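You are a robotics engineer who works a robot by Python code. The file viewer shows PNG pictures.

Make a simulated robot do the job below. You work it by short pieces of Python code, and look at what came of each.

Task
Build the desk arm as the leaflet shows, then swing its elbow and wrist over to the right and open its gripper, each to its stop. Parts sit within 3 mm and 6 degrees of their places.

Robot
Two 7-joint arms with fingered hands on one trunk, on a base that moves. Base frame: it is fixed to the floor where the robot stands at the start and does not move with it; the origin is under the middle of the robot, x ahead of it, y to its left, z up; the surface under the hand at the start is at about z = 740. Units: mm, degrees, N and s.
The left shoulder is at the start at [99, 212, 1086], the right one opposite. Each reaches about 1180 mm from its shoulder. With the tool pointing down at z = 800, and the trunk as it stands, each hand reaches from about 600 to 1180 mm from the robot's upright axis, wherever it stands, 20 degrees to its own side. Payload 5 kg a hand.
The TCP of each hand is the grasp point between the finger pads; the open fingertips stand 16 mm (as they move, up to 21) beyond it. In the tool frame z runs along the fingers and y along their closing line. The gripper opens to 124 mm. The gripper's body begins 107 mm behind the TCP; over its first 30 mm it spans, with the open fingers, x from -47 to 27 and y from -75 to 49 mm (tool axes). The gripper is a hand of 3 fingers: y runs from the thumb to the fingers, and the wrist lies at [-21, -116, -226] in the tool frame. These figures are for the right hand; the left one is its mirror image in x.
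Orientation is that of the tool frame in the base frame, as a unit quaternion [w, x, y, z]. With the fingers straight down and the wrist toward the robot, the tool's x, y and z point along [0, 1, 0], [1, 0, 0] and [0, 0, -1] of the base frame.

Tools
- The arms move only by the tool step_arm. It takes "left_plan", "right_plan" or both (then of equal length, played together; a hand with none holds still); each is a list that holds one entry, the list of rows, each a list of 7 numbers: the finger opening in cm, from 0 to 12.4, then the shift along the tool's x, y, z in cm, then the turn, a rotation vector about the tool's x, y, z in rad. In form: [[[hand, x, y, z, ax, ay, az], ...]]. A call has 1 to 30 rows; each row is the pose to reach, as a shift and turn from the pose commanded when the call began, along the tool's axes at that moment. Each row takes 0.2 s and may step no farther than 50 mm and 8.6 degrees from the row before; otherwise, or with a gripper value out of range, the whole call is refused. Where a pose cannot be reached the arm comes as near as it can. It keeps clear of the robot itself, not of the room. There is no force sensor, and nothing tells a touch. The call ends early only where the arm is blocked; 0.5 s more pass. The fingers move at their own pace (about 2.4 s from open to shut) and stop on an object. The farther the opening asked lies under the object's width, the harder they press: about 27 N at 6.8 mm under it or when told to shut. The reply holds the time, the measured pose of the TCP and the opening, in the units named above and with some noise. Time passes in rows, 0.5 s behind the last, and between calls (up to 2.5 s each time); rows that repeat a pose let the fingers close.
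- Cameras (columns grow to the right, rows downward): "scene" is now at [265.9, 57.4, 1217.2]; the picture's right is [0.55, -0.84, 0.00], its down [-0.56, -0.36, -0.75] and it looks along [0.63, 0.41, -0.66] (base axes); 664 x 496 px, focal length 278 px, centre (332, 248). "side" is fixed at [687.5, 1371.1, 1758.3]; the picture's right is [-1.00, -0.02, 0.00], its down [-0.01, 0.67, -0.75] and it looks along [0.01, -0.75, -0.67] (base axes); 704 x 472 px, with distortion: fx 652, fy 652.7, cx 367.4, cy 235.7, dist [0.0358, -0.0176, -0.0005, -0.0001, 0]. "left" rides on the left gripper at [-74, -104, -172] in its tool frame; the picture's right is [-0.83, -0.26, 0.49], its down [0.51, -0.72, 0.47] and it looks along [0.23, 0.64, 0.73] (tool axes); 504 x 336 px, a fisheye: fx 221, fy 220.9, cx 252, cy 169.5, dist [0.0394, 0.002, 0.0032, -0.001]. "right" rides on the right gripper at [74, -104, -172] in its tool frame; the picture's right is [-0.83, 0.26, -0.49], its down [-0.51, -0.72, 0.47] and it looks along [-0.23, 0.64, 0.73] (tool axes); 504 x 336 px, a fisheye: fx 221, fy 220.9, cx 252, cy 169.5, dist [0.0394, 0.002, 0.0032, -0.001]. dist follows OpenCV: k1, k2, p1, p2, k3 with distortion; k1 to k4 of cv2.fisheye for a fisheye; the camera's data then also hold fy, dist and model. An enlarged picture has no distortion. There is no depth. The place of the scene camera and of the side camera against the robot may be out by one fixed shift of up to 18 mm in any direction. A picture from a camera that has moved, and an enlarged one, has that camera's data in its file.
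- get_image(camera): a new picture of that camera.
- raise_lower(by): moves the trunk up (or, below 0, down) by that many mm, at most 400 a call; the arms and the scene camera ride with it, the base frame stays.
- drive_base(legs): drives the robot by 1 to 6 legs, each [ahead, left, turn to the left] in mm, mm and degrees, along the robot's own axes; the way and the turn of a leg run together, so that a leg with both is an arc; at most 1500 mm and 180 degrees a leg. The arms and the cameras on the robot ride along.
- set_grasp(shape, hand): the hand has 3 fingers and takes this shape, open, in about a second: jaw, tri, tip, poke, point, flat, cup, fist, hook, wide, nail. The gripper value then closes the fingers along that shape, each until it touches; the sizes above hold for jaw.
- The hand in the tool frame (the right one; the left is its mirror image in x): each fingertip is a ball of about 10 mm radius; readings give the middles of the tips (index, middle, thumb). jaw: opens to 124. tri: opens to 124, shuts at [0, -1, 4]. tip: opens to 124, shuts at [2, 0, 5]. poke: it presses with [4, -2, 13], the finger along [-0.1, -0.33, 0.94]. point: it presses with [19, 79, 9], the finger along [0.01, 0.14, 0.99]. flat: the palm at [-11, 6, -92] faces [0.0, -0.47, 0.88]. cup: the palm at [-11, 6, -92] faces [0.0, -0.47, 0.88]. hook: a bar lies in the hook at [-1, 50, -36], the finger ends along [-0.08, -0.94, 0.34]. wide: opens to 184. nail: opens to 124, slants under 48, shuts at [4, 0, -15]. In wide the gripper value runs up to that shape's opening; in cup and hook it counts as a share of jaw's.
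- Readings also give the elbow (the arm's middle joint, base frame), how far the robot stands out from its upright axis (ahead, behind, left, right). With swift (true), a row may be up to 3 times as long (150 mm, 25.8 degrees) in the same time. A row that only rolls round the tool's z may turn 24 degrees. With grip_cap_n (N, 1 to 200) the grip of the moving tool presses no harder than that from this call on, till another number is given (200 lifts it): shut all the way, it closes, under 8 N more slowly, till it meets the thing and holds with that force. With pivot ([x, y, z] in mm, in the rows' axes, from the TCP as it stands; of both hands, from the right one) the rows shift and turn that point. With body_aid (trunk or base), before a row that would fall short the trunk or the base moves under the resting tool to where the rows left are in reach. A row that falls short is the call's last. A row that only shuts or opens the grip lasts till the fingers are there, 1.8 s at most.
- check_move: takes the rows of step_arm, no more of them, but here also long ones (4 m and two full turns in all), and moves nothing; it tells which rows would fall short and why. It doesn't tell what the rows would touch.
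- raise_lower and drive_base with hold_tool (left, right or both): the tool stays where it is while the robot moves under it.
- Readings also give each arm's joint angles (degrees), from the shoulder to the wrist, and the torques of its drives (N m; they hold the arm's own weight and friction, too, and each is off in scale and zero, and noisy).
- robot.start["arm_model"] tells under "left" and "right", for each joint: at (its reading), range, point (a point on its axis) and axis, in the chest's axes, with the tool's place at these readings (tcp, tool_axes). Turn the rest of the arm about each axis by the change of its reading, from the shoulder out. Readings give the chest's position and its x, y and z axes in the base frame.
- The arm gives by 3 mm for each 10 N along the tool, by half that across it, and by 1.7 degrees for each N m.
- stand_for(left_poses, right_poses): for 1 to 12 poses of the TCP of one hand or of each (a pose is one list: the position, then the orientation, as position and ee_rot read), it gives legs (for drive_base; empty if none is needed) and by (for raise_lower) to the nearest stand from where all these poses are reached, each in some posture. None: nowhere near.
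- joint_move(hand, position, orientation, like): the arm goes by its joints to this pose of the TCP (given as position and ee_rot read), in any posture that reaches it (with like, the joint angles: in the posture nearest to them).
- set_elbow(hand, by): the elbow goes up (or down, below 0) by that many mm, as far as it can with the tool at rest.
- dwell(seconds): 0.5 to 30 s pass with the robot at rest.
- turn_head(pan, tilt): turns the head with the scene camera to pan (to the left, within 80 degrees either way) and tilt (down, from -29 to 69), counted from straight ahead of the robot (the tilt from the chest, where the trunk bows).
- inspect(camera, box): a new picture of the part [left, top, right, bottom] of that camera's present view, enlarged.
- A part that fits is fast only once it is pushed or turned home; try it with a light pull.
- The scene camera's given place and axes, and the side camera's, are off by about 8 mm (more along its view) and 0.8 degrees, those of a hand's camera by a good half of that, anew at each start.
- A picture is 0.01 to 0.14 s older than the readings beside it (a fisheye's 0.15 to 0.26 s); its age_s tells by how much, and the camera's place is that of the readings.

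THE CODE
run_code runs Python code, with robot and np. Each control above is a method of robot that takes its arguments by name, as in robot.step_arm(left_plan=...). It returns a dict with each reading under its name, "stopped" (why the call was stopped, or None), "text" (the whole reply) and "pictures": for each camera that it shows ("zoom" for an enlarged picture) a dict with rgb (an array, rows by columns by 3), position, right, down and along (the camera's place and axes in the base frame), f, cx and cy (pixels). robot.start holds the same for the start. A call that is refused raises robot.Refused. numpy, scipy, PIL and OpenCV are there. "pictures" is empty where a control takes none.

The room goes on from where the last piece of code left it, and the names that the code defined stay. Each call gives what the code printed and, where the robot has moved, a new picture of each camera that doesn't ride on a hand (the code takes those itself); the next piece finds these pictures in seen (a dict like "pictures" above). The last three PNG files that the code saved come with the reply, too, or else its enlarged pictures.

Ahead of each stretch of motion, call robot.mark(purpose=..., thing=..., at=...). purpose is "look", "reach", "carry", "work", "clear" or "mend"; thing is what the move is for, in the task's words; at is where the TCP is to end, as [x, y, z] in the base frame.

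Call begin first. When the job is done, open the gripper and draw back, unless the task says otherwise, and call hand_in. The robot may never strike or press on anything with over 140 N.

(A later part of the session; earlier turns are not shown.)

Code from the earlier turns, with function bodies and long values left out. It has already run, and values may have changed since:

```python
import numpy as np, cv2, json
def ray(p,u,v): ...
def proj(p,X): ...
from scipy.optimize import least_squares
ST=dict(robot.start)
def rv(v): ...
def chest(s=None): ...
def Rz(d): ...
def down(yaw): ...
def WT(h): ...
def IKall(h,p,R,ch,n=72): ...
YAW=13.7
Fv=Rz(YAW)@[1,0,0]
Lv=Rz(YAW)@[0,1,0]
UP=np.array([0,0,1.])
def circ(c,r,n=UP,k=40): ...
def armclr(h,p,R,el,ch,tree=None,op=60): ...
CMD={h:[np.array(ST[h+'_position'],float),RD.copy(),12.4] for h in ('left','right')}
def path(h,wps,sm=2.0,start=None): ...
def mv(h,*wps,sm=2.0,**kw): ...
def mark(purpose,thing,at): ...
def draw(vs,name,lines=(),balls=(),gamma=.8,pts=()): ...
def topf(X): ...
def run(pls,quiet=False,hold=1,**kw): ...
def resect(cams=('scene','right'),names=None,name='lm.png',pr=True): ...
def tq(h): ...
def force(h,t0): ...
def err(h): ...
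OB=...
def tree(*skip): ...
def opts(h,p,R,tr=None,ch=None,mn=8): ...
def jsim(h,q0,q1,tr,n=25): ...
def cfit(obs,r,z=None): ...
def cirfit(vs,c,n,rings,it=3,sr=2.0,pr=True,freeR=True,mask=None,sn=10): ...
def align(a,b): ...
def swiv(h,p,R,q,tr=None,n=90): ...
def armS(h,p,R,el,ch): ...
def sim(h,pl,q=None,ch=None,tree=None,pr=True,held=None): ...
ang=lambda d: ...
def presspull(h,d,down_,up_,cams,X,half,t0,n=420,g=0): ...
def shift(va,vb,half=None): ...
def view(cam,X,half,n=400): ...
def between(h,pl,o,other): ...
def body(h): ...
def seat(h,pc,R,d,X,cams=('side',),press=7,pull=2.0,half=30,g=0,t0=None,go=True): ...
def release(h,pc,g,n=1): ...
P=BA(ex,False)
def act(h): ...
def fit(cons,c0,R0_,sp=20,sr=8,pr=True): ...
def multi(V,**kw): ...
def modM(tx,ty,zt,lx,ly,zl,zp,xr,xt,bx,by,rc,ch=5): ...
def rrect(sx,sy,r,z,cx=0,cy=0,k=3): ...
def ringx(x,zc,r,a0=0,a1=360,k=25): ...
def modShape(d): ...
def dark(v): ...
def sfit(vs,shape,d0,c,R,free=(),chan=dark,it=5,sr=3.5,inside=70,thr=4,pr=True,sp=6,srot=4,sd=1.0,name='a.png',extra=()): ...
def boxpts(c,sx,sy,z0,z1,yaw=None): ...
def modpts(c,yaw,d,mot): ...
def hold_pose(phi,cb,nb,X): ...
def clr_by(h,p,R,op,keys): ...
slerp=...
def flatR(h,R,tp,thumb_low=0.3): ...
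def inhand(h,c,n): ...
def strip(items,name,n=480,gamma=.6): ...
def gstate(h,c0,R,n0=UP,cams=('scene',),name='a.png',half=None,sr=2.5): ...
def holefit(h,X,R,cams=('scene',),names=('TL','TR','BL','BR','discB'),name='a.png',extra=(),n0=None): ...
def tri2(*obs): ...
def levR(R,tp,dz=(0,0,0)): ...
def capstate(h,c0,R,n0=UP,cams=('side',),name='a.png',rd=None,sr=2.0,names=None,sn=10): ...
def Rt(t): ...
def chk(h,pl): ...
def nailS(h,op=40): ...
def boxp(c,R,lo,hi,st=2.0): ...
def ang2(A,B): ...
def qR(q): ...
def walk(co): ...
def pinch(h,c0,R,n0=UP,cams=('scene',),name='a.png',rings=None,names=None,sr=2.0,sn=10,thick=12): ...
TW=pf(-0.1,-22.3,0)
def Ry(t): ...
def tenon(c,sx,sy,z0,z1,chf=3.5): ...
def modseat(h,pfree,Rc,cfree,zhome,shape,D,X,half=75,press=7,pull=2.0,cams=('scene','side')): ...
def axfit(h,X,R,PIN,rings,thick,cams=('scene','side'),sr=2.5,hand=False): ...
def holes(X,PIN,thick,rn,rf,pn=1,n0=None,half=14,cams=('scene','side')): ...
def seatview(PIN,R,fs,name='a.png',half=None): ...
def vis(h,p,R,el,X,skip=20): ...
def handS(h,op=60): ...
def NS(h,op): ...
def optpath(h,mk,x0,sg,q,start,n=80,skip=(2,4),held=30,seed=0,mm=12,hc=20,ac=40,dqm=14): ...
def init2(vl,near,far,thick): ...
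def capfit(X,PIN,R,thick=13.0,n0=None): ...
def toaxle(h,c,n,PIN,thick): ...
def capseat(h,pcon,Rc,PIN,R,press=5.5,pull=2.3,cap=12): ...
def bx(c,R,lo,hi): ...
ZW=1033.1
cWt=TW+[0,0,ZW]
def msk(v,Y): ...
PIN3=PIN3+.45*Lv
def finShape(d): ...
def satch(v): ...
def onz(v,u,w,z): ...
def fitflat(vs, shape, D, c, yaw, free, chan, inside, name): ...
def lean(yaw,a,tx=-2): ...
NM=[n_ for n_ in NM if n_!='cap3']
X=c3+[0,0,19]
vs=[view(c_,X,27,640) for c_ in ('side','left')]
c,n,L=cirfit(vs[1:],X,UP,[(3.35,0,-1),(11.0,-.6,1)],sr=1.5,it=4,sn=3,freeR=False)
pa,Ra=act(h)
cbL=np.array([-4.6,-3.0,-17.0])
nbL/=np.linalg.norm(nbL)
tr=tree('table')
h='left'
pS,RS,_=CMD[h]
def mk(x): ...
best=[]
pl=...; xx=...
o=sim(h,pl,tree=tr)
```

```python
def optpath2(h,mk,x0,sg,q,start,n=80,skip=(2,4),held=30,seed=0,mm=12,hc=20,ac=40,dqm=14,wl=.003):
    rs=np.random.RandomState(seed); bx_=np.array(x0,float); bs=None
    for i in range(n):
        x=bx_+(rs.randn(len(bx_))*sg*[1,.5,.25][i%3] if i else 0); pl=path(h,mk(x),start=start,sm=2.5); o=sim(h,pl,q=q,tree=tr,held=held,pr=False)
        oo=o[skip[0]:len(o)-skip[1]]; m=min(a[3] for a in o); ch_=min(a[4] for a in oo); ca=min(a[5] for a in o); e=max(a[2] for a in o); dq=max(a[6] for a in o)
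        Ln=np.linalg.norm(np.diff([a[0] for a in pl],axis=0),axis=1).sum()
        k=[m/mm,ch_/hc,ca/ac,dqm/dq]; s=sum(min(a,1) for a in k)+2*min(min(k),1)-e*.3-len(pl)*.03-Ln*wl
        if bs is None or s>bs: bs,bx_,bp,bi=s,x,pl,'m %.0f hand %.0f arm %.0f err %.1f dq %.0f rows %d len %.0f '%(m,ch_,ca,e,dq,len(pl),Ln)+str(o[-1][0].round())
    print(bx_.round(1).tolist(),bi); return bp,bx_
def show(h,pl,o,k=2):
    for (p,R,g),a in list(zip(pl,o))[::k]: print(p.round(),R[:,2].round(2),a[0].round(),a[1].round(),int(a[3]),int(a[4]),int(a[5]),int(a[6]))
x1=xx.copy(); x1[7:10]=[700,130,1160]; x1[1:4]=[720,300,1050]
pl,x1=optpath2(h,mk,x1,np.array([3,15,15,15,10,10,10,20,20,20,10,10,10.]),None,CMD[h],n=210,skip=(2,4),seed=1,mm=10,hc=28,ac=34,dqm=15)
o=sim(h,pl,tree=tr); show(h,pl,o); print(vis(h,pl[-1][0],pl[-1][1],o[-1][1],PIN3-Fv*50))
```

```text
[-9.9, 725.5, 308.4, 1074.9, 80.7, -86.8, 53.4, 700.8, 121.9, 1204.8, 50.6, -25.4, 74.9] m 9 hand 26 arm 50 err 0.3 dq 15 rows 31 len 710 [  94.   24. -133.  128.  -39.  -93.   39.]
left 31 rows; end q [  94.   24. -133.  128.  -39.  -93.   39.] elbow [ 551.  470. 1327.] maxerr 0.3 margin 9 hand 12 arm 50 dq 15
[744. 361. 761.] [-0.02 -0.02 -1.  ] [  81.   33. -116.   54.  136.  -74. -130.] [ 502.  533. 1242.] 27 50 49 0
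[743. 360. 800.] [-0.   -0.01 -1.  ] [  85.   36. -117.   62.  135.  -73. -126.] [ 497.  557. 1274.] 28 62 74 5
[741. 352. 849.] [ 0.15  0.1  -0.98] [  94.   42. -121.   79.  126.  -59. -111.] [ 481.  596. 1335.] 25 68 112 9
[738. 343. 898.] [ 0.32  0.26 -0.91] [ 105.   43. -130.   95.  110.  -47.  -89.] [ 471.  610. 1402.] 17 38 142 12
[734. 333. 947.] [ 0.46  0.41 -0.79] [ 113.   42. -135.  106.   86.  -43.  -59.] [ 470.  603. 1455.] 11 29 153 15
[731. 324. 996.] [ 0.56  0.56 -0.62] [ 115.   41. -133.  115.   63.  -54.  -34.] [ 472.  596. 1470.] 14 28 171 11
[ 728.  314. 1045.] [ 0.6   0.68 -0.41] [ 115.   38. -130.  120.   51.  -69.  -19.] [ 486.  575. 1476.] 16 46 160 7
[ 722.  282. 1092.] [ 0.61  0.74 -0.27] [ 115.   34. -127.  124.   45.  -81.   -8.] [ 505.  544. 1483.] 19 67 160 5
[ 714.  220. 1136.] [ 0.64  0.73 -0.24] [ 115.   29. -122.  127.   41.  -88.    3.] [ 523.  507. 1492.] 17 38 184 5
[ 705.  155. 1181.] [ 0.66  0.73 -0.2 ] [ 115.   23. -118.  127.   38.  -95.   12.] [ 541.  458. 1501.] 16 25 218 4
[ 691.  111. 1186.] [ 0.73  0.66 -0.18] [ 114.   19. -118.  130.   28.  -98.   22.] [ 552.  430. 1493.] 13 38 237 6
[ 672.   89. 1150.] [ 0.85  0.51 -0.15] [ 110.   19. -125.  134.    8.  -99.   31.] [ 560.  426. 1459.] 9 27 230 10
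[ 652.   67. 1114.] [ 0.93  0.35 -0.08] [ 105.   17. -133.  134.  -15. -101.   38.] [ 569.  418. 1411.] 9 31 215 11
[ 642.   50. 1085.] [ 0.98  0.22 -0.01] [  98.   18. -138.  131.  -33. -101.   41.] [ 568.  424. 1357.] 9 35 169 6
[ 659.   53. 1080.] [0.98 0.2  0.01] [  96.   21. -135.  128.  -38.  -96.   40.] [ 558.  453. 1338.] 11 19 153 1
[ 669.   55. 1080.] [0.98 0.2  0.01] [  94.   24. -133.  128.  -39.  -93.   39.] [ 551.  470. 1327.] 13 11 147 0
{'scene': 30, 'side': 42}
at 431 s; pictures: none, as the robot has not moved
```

```python
h='left'; mark('carry','small cap',hold_pose(x1[0],cbL,nbL,PIN3-Fv*42.5)[0])
run({h:pl[:15]},hold=0); print('plan',o[14][0].round())
o2=sim(h,pl[15:],tree=tr)
assert max(a[2] for a in o2)<1 and min(a[5] for a in o2)>35 and ST['left_gripper_width']>14
run({h:pl[15:]},hold=1)
resect(('scene','side'),names=NM,pr=False)
vl=[view(c_,PIN3-Fv*50,27,640) for c_ in ('scene','side')]
draw(vl,'a.png',[np.array([PIN3-Fv*20,PIN3-Fv*70]),circ(PIN3-Fv*38.7,3.2,Fv)],gamma=.6)
```

```text
left t 434.6 cmd [ 722.03  282.02 1092.31] err(f,l,z) [-0.81  2.13 -1.42] rot [-0.2  0.1  0.1] w 16.4 
  q [ 110.   37. -121.  124.   43.  -85.  -12.] el [ 499.  561. 1445.] tips [[-6.0, 15.8, -14.5], [13.0, -3.4, -67.7], [-3.4, -22.3, -16.7]]
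plan [ 115.   34. -127.  124.   45.  -81.   -8.]
left 16 rows; end q [  93.   25. -132.  128.  -40.  -92.   37.] elbow [ 547.  478. 1317.] maxerr 0.2 margin 9 hand 12 arm 146 dq 11
left t 438.2 cmd [ 668.55   55.17 1080.36] err(f,l,z) [ 0.34 -0.52 -0.28] rot [ 0.  -0.1  0.1] w 16.3 
  q [  86.   29. -124.  128.  -43.  -87.   31.] el [ 524.  511. 1273.] tips [[-6.0, 15.8, -14.5], [13.0, -3.4, -67.7], [-3.4, -22.3, -16.7]]
at 438 s; pictures: scene, side, lm.png, a.png
```

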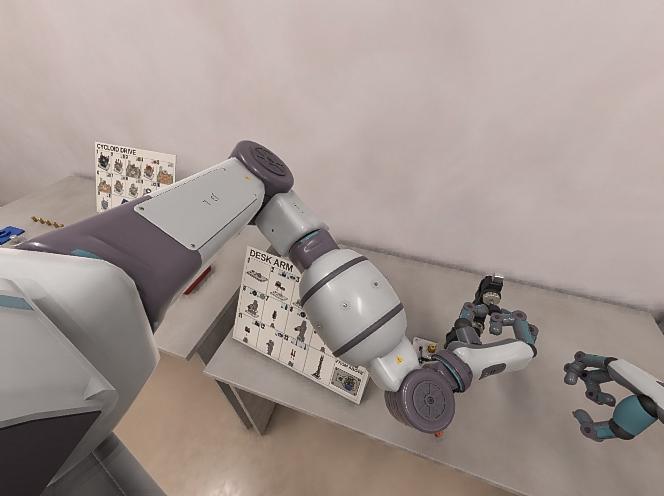

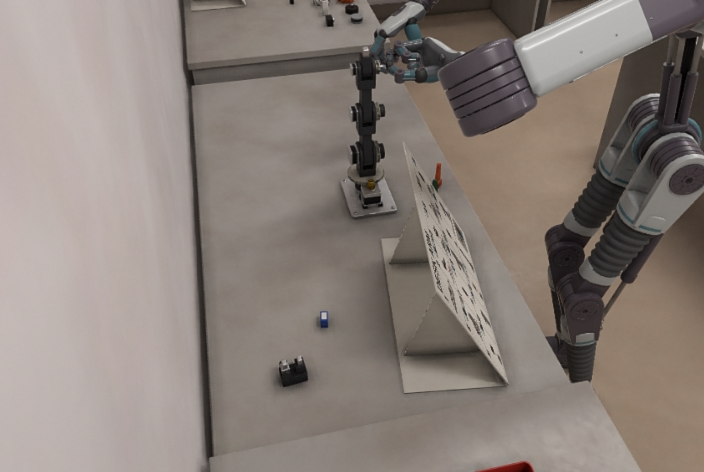

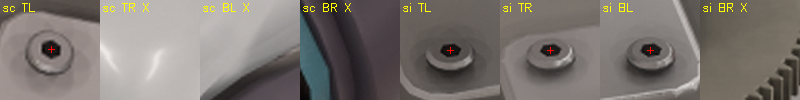

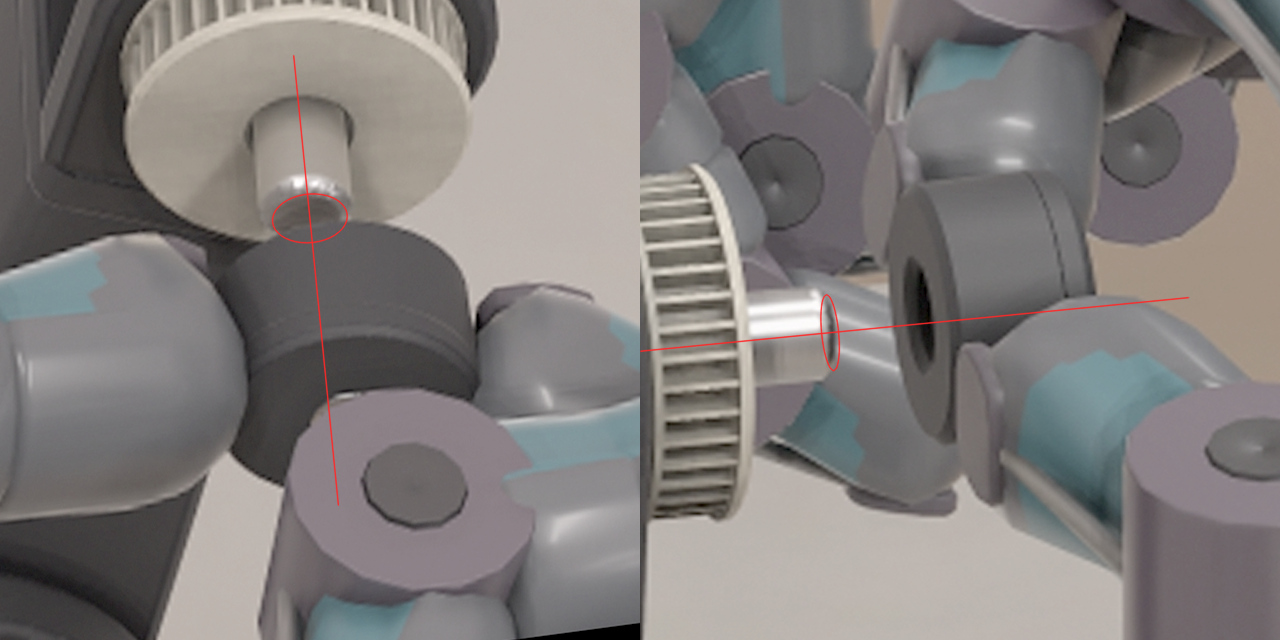

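```python
X=init2(vl,(356,415),(283,312),13); print(topf(X)-topf(PIN3))
c,n=capfit(X,PIN3,11)
vh=view('left',c+Fv*5,22,640); draw([vh],'b.png',[circ(c,3.3,n),circ(c-.6*n,10.9,n),circ(c-13*n,11,n),np.array([PIN3-Fv*20,PIN3-Fv*70]),circ(PIN3-Fv*38.7,3.2,Fv),circ(PIN3-Fv*29,15,Fv)],gamma=.6)
```

```text
init [ 0.11 -0.1   0.14]
[-60.2   -2.19   0.14]
circle [ 650.12   50.3  1074.55] plate [ -60.3   -24.96 1074.55] normal(f,l,z) [-1.0, -0.01, 0.012] r [ 4.33 10.84  5.01 10.13] inliers 103 / 112 sd [0.03 0.1  0.08 0.39 0.39]
near [-60.2   -3.11  -0.65] far [-47.2   -2.98  -0.81]
at 438 s; pictures: a.png, b.png
```

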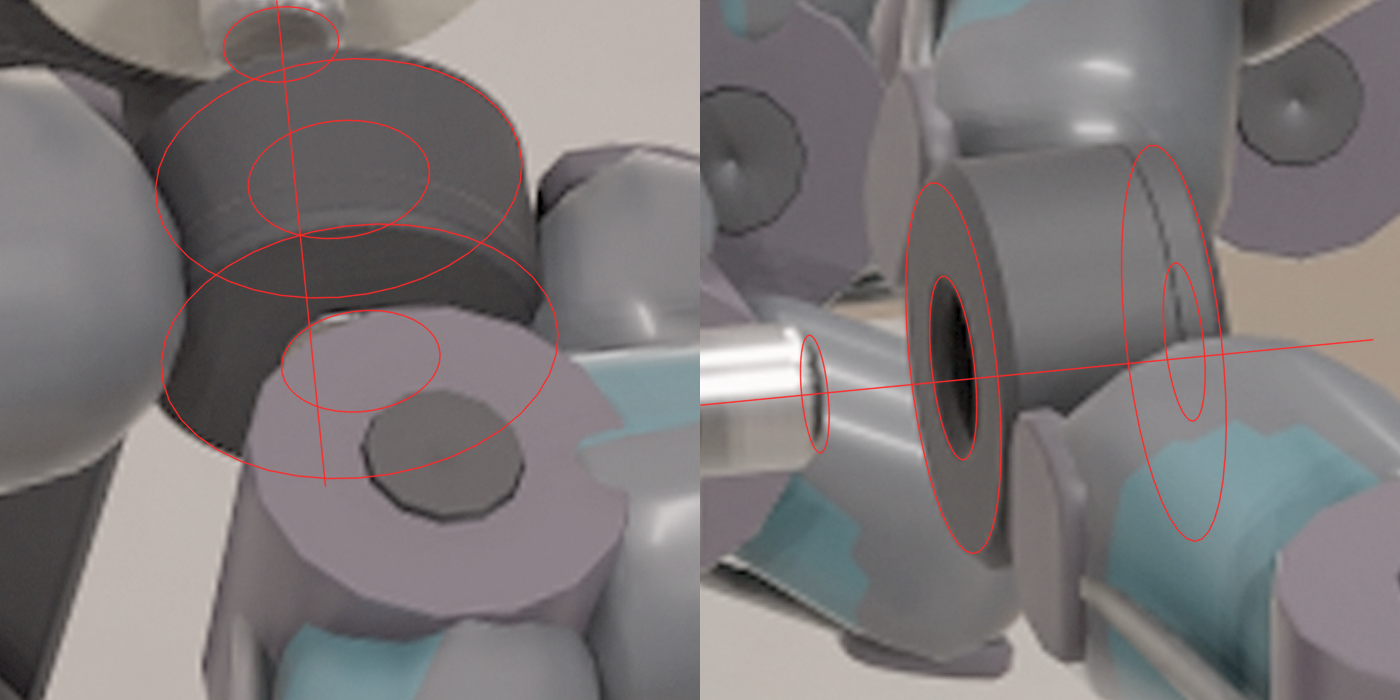

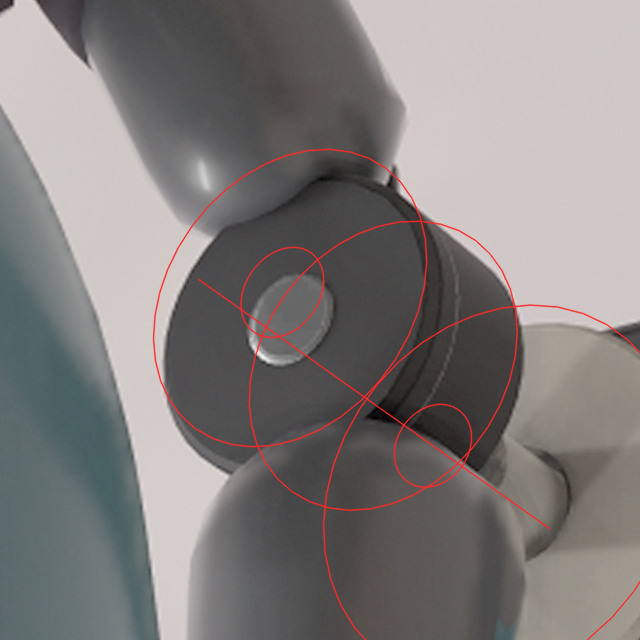

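```python
X=c+Lv*.4+UP*.3; n0=-Fv
vl=[view('scene',X,19,700),view('side',X+8*Fv,19,700)]
def msk(v,Y):
    d=(Y-X)@n0; r_=np.linalg.norm(np.cross(Y-X,n0)); l_=(Y-X)@Lv; z_=(Y-X)[2]
    if v is vl[0]:
        if d<-6: return not(r_>10.6 and z_>0)
        return not((z_>3 and l_<8) or (z_<-3 and l_>5))
    return d>-12.6
c,n,L=cirfit(vl,X,n0,[(10.3,0,1),(11,-12.2,1),(5.0,-13,1),(10.15,-13,1)],sr=.9,it=4,sn=1.5,mask=msk,freeR=False)
print('near',topf(c)-topf(PIN3),'far',topf(c-13*n)-topf(PIN3))
draw(vl,'a.png',L+[np.array([PIN3-Fv*20,PIN3-Fv*70]),circ(PIN3-Fv*38.7,3.2,Fv)],gamma=.6)
```

```text
circle [ 650.11   51.38 1074.93] plate [ -60.04  -23.91 1074.93] normal(f,l,z) [-1.0, -0.005, 0.008] r [10.3  11.    5.   10.15] inliers 71 / 75 sd [0.04 0.15 0.1  0.39 0.46]
near [-59.94  -2.06  -0.27] far [-46.94  -1.99  -0.38]
at 438 s; pictures: a.png
```

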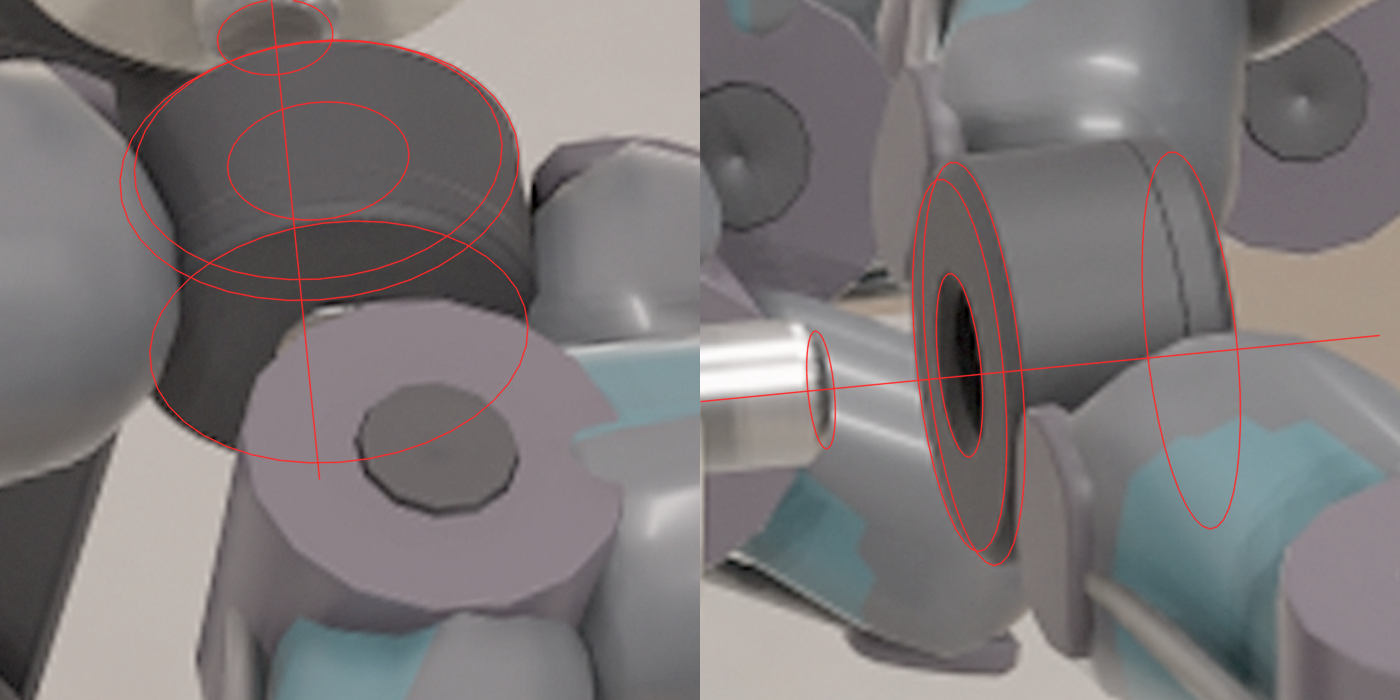

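```python
h='left'; pc,Rc,fn=toaxle(h,c,n,PIN3+.3*Lv,13); print(pc-CMD[h][0],fn)
pcon=pc+Fv*(-42.55-fn); t0=tq(h)
mark('work','small cap',pcon)
mv(h,(pc+Fv*4,Rc,0,4),(pcon-Fv*3,Rc,0,3.5),sm=1,quiet=True); print(err(h),force(h,t0),ST[h+'_gripper_width'])
va=[view(c_,PIN3-Fv*38,22,640) for c_ in ('scene','side')]
draw(va,'a.png',[circ(PIN3-Fv*45.5,3.3,Fv),circ(PIN3-Fv*45,10.3,Fv),circ(PIN3-Fv*33.2,11,Fv),circ(PIN3-Fv*29,15,Fv)],gamma=.6)
```

```text
[-0.59  2.19  0.41] -59.94190570375932
[ 0.32 -0.95  0.18] [ 0.73  0.16 -0.28] 16.3
at 440 s; pictures: scene, side, a.png
```

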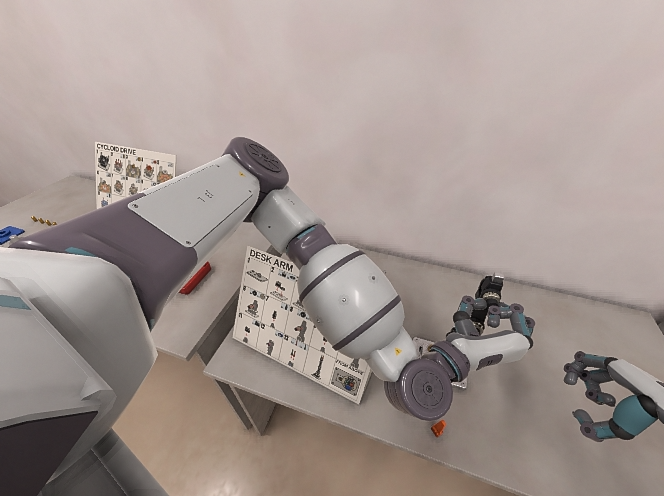

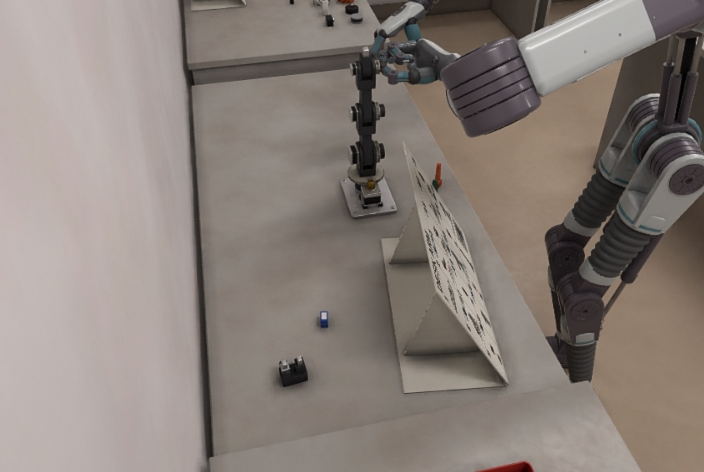

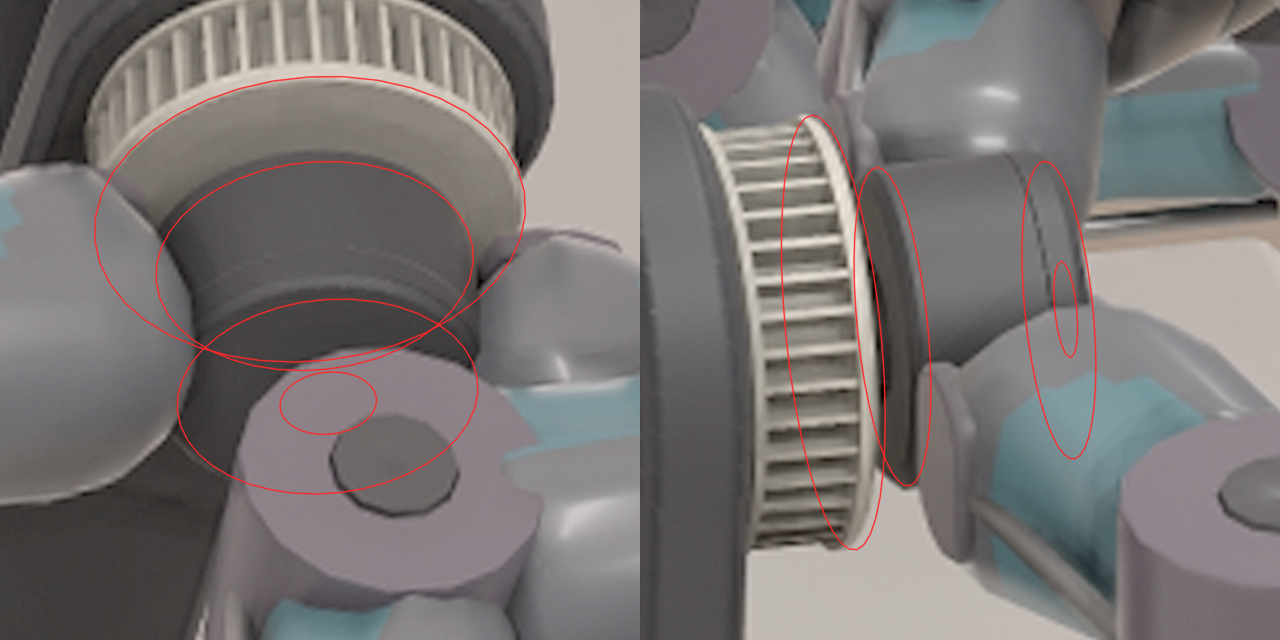

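```python
capseat('left',pcon+Fv*.5,Rc,PIN3,11,press=6.5,pull=2.8)
```

```text
press [-4.1  -0.64 -0.66] [ 9.08  0.32 -1.84] 16.3
pull [ 1.85  0.35 -1.48] [-3.01  2.55  0.55] 14.9
at 442 s; pictures: scene, side, a.png
```

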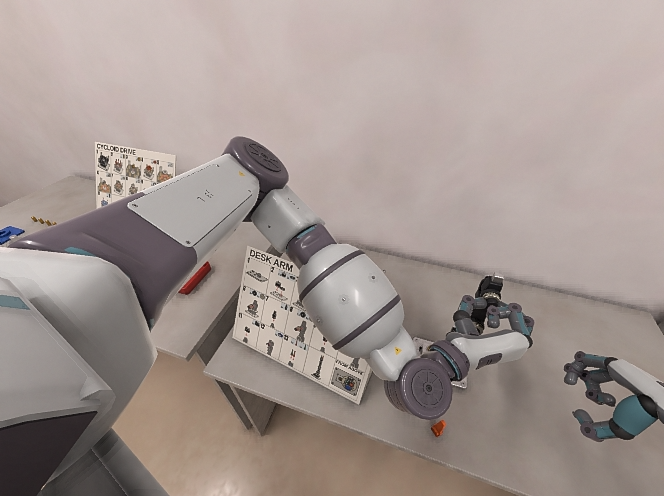

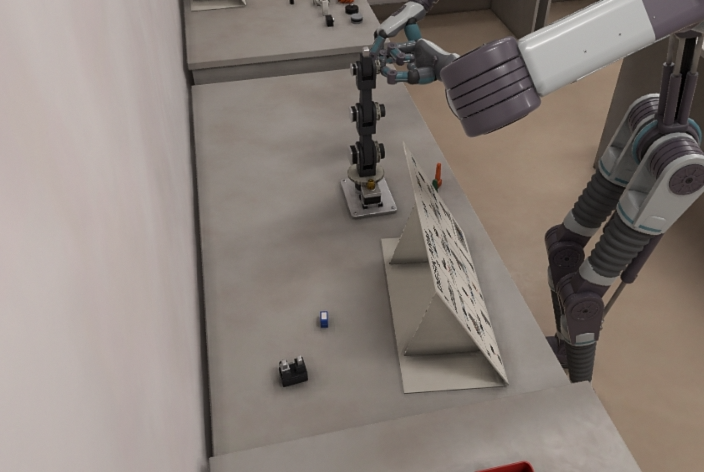

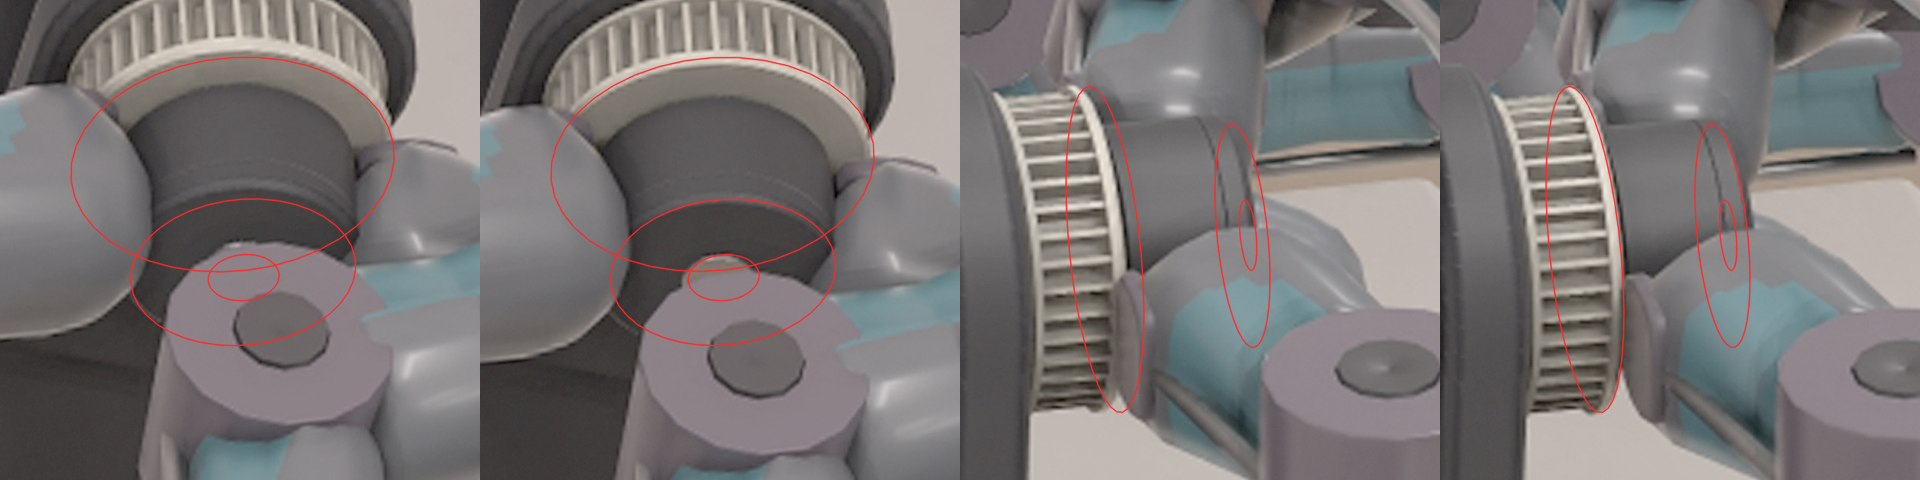

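```python
resect(('side',),names=NM,pr=False)
Xp=np.array([832,631,765.]); vp=view('side',Xp,42,900); vs_=view('side',np.array([784.3,498.4,752]),26,900)
draw([vp,vs_],'a.png',gamma=.55)
Xt=cWt+UP*80; vt=[view(c_,Xt,22,700) for c_ in ('scene','side')]
draw(vt,'b.png',gamma=.6)
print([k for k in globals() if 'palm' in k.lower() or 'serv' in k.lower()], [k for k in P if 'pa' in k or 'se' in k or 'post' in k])
```

```text
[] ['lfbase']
at 442 s; pictures: lm.png, a.png, b.png
```

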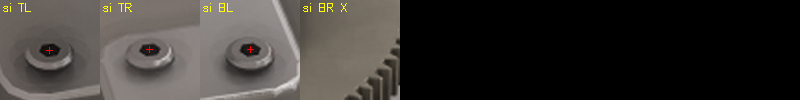

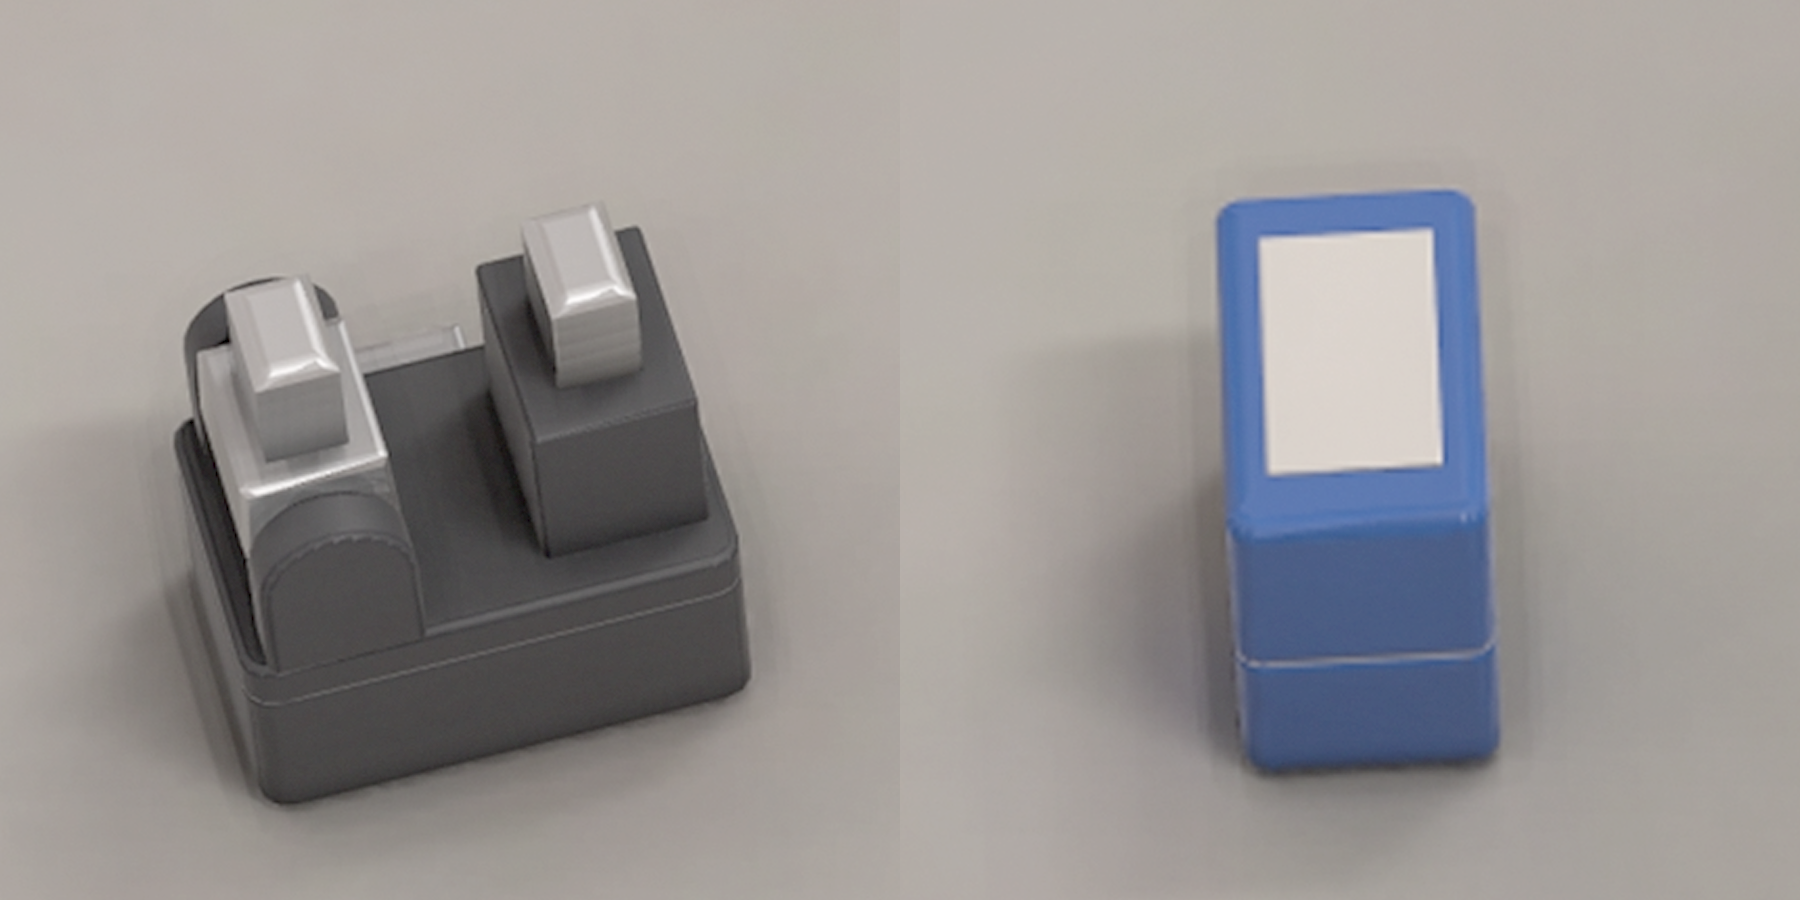

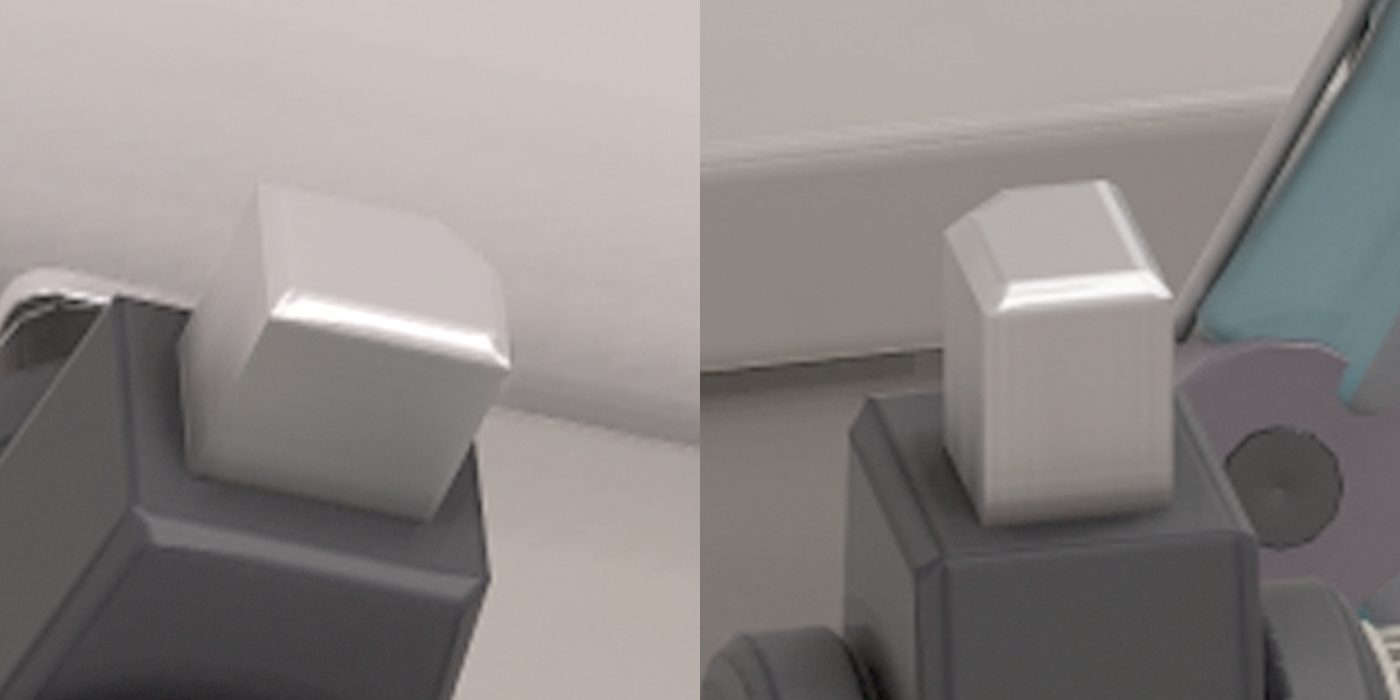

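```python
# palm frame: x = back, y = left (fixed post at +y)
def palmPts(d):
    s=d['s']; px,py,ph,bh=d['px']/2,d['py']/2,d['ph'],d['bh']; tx,ty,H=d['tx']/2,d['ty']/2,d['H']
    return [([px,s-py,bh],(549,557)),([px,s+py,bh],(708,516)),([px,s-py,ph],(537,442)),([px,s+py,ph],(697,399)),([-px,s-py,ph],(476,267)),([-px,s+py,ph],(639,226)),
      ([tx,s-ty,ph],(558,388)),([tx,s+ty,ph],(640,367)),([tx,s-ty,H-1],(553,315)),([tx,s+ty,H-1],(637,296)),([-tx,s+ty,H-1],(604,203)),([-tx,s-ty,H-1],(520,222)),
      ([tx,-s-ty,ph],(266,462)),([tx,-s+ty,ph],(348,440)),([tx,-s-ty,H-1],(254,391)),([tx,-s+ty,H-1],(339,370)),([-tx,-s+ty,H-1],(309,275)),([-tx,-s-ty,H-1],(225,294)),
      ([d['bx']/2,d['by']/2-2.5,.5],(738,693)),([d['bx']/2,-d['by']/2+2.5,.5],(290,803)),([d['bx']/2-2.5,d['by']/2,1],(751,672)),([d['bx']/2-2.5,-d['by']/2,1],(258,778)),
      ([d['bx']/2-.5,-s+7,bh],(425,636)),([-d['bx']/2+.5,0,bh],(425,359)),([-d['bx']/2+2.5,-d['by']/2,bh-1],(174,437))]
DP0=dict(s=14,px=21,py=15,ph=40,bh=22,tx=12,ty=8,H=51,bx=32,by=46); ks=list(DP0)
def res(x):
    d=dict(zip(ks,x[3:])); R=Rz(x[2]); c_=np.r_[x[:2],739.5]
    return np.concatenate([proj(vp,R@np.array(m,float)+c_)-np.array(u) for m,u in palmPts(d)]+[(x[3:]-list(DP0.values()))*.1])
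so=least_squares(res,np.r_[832,631,109,list(DP0.values())],loss='soft_l1',f_scale=2); DP=dict(zip(ks,so.x[3:].round(1))); cP=np.r_[so.x[:2],739.5]; yP=so.x[2]
print(cP,yP,DP,np.abs(so.fun).max())
def palmL(c,R,d):
    L=bx_(c,R,[-d['bx']/2,-d['by']/2,0],[d['bx']/2,d['by']/2,d['bh']])
    for s in (d['s'],-d['s']):
        L+=bx_(c,R,[-d['px']/2,s-d['py']/2,d['bh']],[d['px']/2,s+d['py']/2,d['ph']])+bx_(c,R,[-d['tx']/2,s-d['ty']/2,d['ph']],[d['tx']/2,s+d['ty']/2,d['H']])
    return L
bx_=bx
draw([vp],'a.png',palmL(cP,Rz(yP),DP),gamma=.55)
for z in range(748,762,2): 
    q=Rz(-yP)@(onz(vp,460,326,z)-cP); print(z-739.5,q)
```

```text
[831.91 631.46 739.5 ] 109.8436614411762 {'s': np.float64(14.1), 'px': np.float64(21.3), 'py': np.float64(15.5), 'ph': np.float64(38.7), 'bh': np.float64(20.5), 'tx': np.float64(11.4), 'ty': np.float64(7.9), 'H': np.float64(50.6), 'bx': np.float64(33.0), 'by': np.float64(48.0)} 11.576540112872976
8.5 [-27.53   6.5    8.5 ]
10.5 [-25.98   6.27  10.5 ]
12.5 [-24.44   6.03  12.5 ]
14.5 [-22.89   5.8   14.5 ]
16.5 [-21.35   5.57  16.5 ]
18.5 [-19.8    5.34  18.5 ]
20.5 [-18.26   5.11  20.5 ]
at 442 s; pictures: a.png
```

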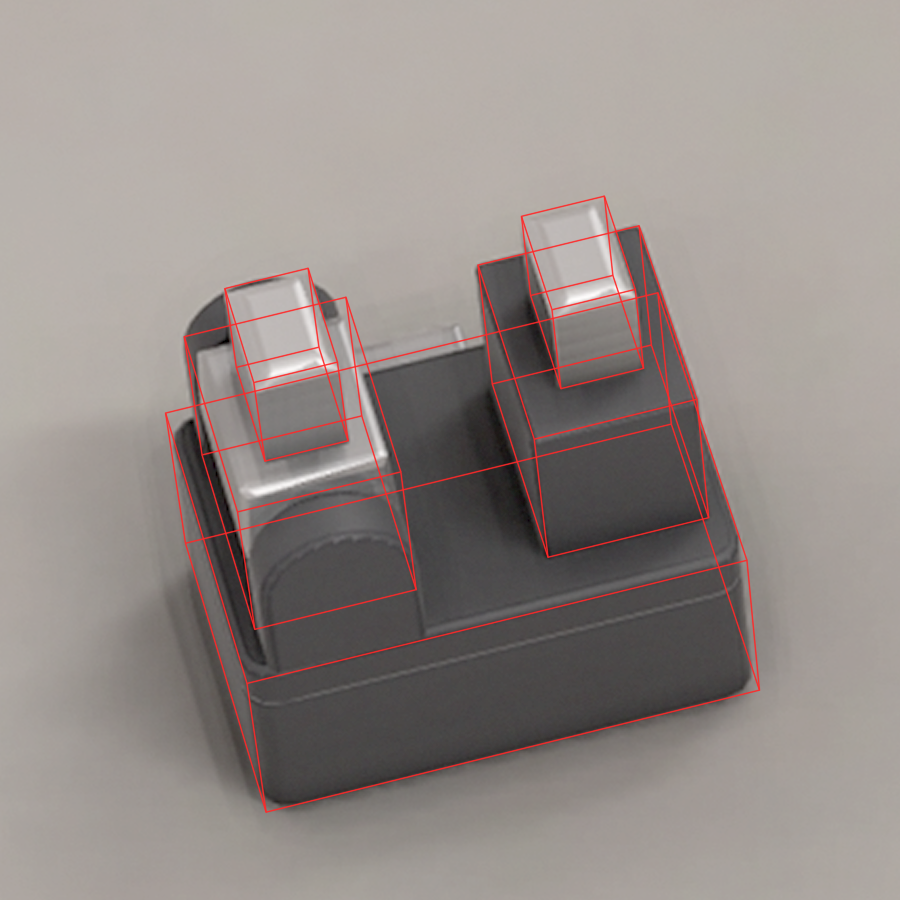

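```python
FORCE={}
OB['cap3']=np.vstack([circ(PIN3-Fv*f_,r_,Fv) for f_,r_ in ((35,11),(42.5,11),(42.5,5))])
trP=tree('table','palm')
for yw in (yP-90,yP,yP-180):
    print(yw,opts('left',cP+[0,0,18],down(yw),trP,mn=0))
ZP=ZW+73.3
for yw in (YAW-90,YAW,YAW-180):
    print(yw,opts('left',TW*[1,1,0]+[0,0,ZP+18],down(yw),trP,mn=0))
```

```text
19.843661441176195 [([92, 1, 138, 71, -42, -32, -99], 1299, 9, 30), ([92, 1, 138, 71, 138, 32, 81], 1299, 9, 30)]
109.8436614411762 [([83, 34, -124, 48, 79, -74, 136], 1252, 22, 57), ([83, 34, -124, 48, -101, 74, -44], 1252, 22, 57)]
-70.1563385588238 []
-76.03544223416547 [([70, 34, -58, 107, 80, -75, -12], 1202, 37, 159), ([124, 31, -129, 107, -56, 27, 155], 1548, 16, 203), ([-61, 146, 59, 107, 114, -32, -19], 1508, 1, 203), ([-61, 146, 59, 107, -66, 32, 161], 1508, 1, 203)]
13.964557765834527 [([106, 28, -103, 117, 57, -88, 107], 1436, 26, 203), ([106, 28, -103, 117, -123, 88, -73], 1436, 26, 203)]
-166.0354422341655 [([108, 18, -110, 79, 138, -89, -113], 1452, 25, 202), ([113, 16, -118, 79, -36, 86, 63], 1483, 28, 203)]
at 442 s; pictures: none, as the robot has not moved
```

```python
def allsw(h,p,R,tr_,q6neg=True,n=48):
    ch=chest(); Q,EL,mg=IKall(h,p,R,ch,n)
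    for q,e,m in zip(Q,EL,mg):
        if (q[5]<0)==q6neg:
            c_=armclr(h,p,R,e,ch,tr_); 
            if c_[1]>-25: print(q.round(),e.round(),int(m),int(c_[0]),int(c_[1]))
ST_sh=ST['left_shape']; 
p=cP+[0,0,19]; allsw('left',p,down(yP-90),trP)
print(OB['leaf'][OB['leaf'][:,2]>1000].min(0),OB['leaf'][OB['leaf'][:,2]>1000].max(0), WT('left'))
print(ST.keys())
print([ (k,ST[k]) for k in ST if 'stand' in k or 'out' in k or 'base' in k])
```

```text
[ 64.  57. -88.  71.  41. -34.  64.] [ 346.  684. 1217.] 58 72 -21
[  71.   57. -101.   71.   42.  -31.   71.] [ 363.  683. 1243.] 46 72 -12
[  79.   56. -113.   71.   42.  -28.   78.] [ 382.  678. 1268.] 33 72 -3
[  85.   54. -125.   71.   41.  -25.   85.] [ 401.  669. 1291.] 22 72 4
[  90.   51. -135.   71.   39.  -22.   94.] [ 421.  657. 1312.] 11 72 12
[  95.   48. -144.   71.   36.  -19.  104.] [ 441.  641. 1330.] 2 72 18
[  94.    4.  144.   71.  -42.  -29. -106.] [ 579.  359. 1321.] 3 72 36
[ 92.   1. 138.  71. -42. -32. -99.] [ 579.  335. 1301.] 9 72 31
[ 89.  -2. 131.  71. -41. -35. -93.] [ 576.  313. 1279.] 15 72 25
[ 85.  -4. 125.  71. -39. -38. -88.] [ 570.  293. 1255.] 18 72 19
[ 82.  -7. 118.  71. -38. -41. -82.] [ 562.  277. 1230.] 16 72 9
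[ 78.  -8. 112.  71. -36. -44. -77.] [ 552.  264. 1203.] 14 72 0
[ 74. -10. 105.  71. -34. -46. -71.] [ 539.  254. 1176.] 13 72 -12
[ 70. -11.  98.  71. -31. -49. -66.] [ 525.  248. 1149.] 12 72 -23
[ 588.  243. 1004.] [ 626.5  660.  1004. ] [  21.4  -115.75 -225.55]
dict_keys(['stopped', 'text', 'clock', 'left_position', 'left_ee_rot', 'left_gripper_width', 'left_shape', 'left_fingertips', 'left_joint angles', 'left_joint torques', 'left_elbow', 'right_position', 'right_ee_rot', 'right_gripper_width', 'right_shape', 'right_fingertips', 'right_joint angles', 'right_joint torques', 'right_elbow', 'trunk travel left (down, up)', 'robot x, y, heading', 'stands out', 'chest position', 'chest axes', 'head pan, tilt', 'pictures', 'arm_model', "right joints allow a turn about the tool's z of", "left joints allow a turn about the tool's z of"])
[('stands out', [616.0, 260.0, 520.0, 742.0]), ("right joints allow a turn about the tool's z of", [130.0, -10.0]), ("left joints allow a turn about the tool's z of", [180.0, -190.0])]
at 442 s; pictures: none, as the robot has not moved
```

```python
print(ST['robot x, y, heading'])
def chs(dx,dy,dt=0):
    c_,R_=chest(); b=np.array([ST['robot x, y, heading'][0],ST['robot x, y, heading'][1],0.]); return (b+[dx,dy,0]+Rz(dt)@(c_-b),Rz(dt)@R_)
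def bestc(h,p,R,ch,tr_,mm=18):
    Q,EL,mg=IKall(h,p,R,ch,96); b=None
    for q,e,m in zip(Q,EL,mg):
        if m>mm and q[2]<0 and q[1]<90:
            c_=armclr(h,p,R,e,ch,tr_)[1]
            if b is None or c_>b[0]+.5: b=(round(c_),q.round().astype(int).tolist(),e.round().astype(int).tolist())
    return b
p=cP+[0,0,19]; RA=down(yP-90)
for d in [(0,0,0),(60,0,0),(100,0,0),(0,150,0),(60,120,0),(100,150,0),(0,0,-20),(0,100,-20),(0,150,-30),(0,0,20),(0,300,0)]:
    print(d,bestc('left',p,RA,chs(*d),trP))
for dz,pt,ln in [(0,-2,0),(0,2,0),(0,0,8),(0,0,-8),(20,0,0),(20,5,0),(20,-5,0),(20,0,20),(20,0,-20),(0,0,30),(0,0,-30),(0,0,45),(0,0,-45)]:
    R=RA@rv([0,np.radians(ln),0])@rv([np.radians(pt),0,0]); print(dz,pt,ln,(p+R@WT('left')).round(),bestc('left',p+[0,0,dz],R,chest(),trP))
```

```text
[101.2, 87.9, 0.3]
(0, 0, 0) (5, [85, 54, -125, 71, 41, -25, 85], [401, 669, 1291])
(60, 0, 0) (13, [87, 59, -128, 82, 30, -28, 95], [425, 698, 1307])
(100, 0, 0) (12, [84, 64, -124, 87, 25, -31, 96], [428, 719, 1304])
(0, 150, 0) (14, [88, 46, -127, 82, 33, -38, 102], [448, 777, 1296])
(60, 120, 0) (17, [87, 54, -127, 90, 26, -40, 104], [462, 791, 1300])
(100, 150, 0) (24, [86, 56, -127, 97, 21, -45, 108], [491, 829, 1299])
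(0, 0, -20) (18, [83, 79, -126, 82, 27, -25, 102], [442, 684, 1325])
(0, 100, -20) (24, [85, 75, -127, 90, 24, -36, 108], [471, 762, 1322])
(0, 150, -30) (33, [80, 84, -125, 96, 19, -40, 116], [510, 793, 1333])
(0, 0, 20) (-8, [85, 26, -126, 54, 62, -22, 63], [369, 611, 1260])
(0, 300, 0) (26, [88, 35, -128, 85, 33, -49, 111], [505, 853, 1290])
0 -2 0 [708. 610. 980.] (-1, [85, 54, -125, 73, 34, -25, 91], [398, 671, 1290])
0 2 0 [723. 615. 988.] (10, [85, 53, -125, 70, 48, -25, 79], [405, 666, 1291])
0 0 8 [726. 583. 985.] (11, [87, 51, -128, 72, 39, -33, 86], [420, 654, 1297])
0 0 -8 [705. 642. 979.] (-3, [85, 55, -126, 70, 43, -16, 88], [393, 676, 1291])
20 0 0 [716. 612. 984.] (19, [88, 55, -126, 74, 42, -26, 84], [397, 675, 1305])
20 5 0 [735. 619. 993.] (34, [88, 54, -126, 71, 59, -27, 69], [406, 668, 1307])
20 -5 0 [698. 606. 973.] (3, [87, 56, -126, 76, 27, -27, 98], [389, 681, 1302])
20 0 20 [742. 539. 978.] (25, [88, 49, -126, 74, 38, -47, 80], [434, 642, 1298])
20 0 -20 [690. 684. 963.] (-4, [83, 58, -123, 68, 74, -4, 61], [370, 692, 1290])
0 0 30 [755. 504. 965.] (10, [85, 44, -127, 70, 37, -54, 78], [459, 610, 1277])
0 0 -30 [678. 716. 943.] (-15, [81, 55, -128, 61, -136, -11, -80], [381, 679, 1270])
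0 0 45 [772. 456. 933.] (-3, [82, 37, -127, 65, 35, -66, 73], [485, 567, 1252])
0 0 -45 [664. 756. 903.] (1, [53, 56, -82, 51, -2, 25, 132], [322, 678, 1173])
at 442 s; pictures: none, as the robot has not moved
```

```python
RP=Rz(yP)
def onpl(v,u,w,c_,R,ax,val):
    o,d=ray(v,u,w); o=R.T@(o-c_); d=R.T@d; return o+d*(val-o[ax])/d[ax]
for q in [(338,538),(268,600),(415,575),(425,636),(272,670)]: print('cheek face',onpl(vp,*q,cP,RP,0,16.0))
for q in [(245,497),(387,460),(198,352),(343,318)]: print('hinged top',onpl(vp,*q,cP,RP,2,38.7))
print('cheek back',onpl(vp,330,492,cP,RP,2,38.2))
DP={k:float(v) for k,v in DP.items()}; DP.update(cw=14.5,zc=30.5,ct=4.5)
def palmShape(d):
    base=np.vstack([rrect(d['bx'],d['by'],2.8,0.5),rrect(d['bx'],d['by'],2.8,d['bh']-.4)])
    post=np.vstack([rrect(d['px'],d['py'],.6,z,0,d['s']) for z in (d['bh'],d['ph'])]); o=[base,post]
    for s in (-1,1):
        a=np.linspace(0,np.pi,9); prof=[(-d['s']+d['cw']/2*np.cos(t),d['zc']+d['cw']/2*np.sin(t)) for t in a]+[(-d['s']+k*d['cw']/2,d['bh']) for k in (-1,1)]
        o.append(np.array([[s*x,y,z] for x in (d['bx']/2-.5,d['bx']/2-.5-d['ct']) for y,z in prof]))
    return o
cc,Rr,dd=sfit([vp],palmShape,DP,cP,RP,free=('cw','zc','bx','by'),inside=90,sr=1.5,sp=.5,srot=.5)
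```

```text
cheek face [ 16.   -13.66  38.28]
cheek face [ 16.   -20.88  31.61]
cheek face [16.   -7.03 29.94]
cheek face [16.   -6.83 20.37]
cheek face [ 16.   -21.45  20.93]
hinged top [  9.18 -20.79  38.7 ]
hinged top [ 8.94 -7.24 38.7 ]
hinged top [ -8.52 -21.05  38.7 ]
hinged top [-8.36 -7.19 38.7 ]
cheek back [ 10.58 -13.1   38.2 ]
sfit [831.77 632.07 739.29] plate [256.38 495.77 739.29] rot(f,l,z) ('yaw', np.float64(109.94830224548082), array([ 0.  , -0.02,  1.  ])) inl 63 / 64 {'cw': 15.0, 'zc': 30.5, 'bx': 32.9, 'by': 47.8} sd [0.18 0.51 0.64 0.84 0.38 0.36]
at 442 s; pictures: a.png
```

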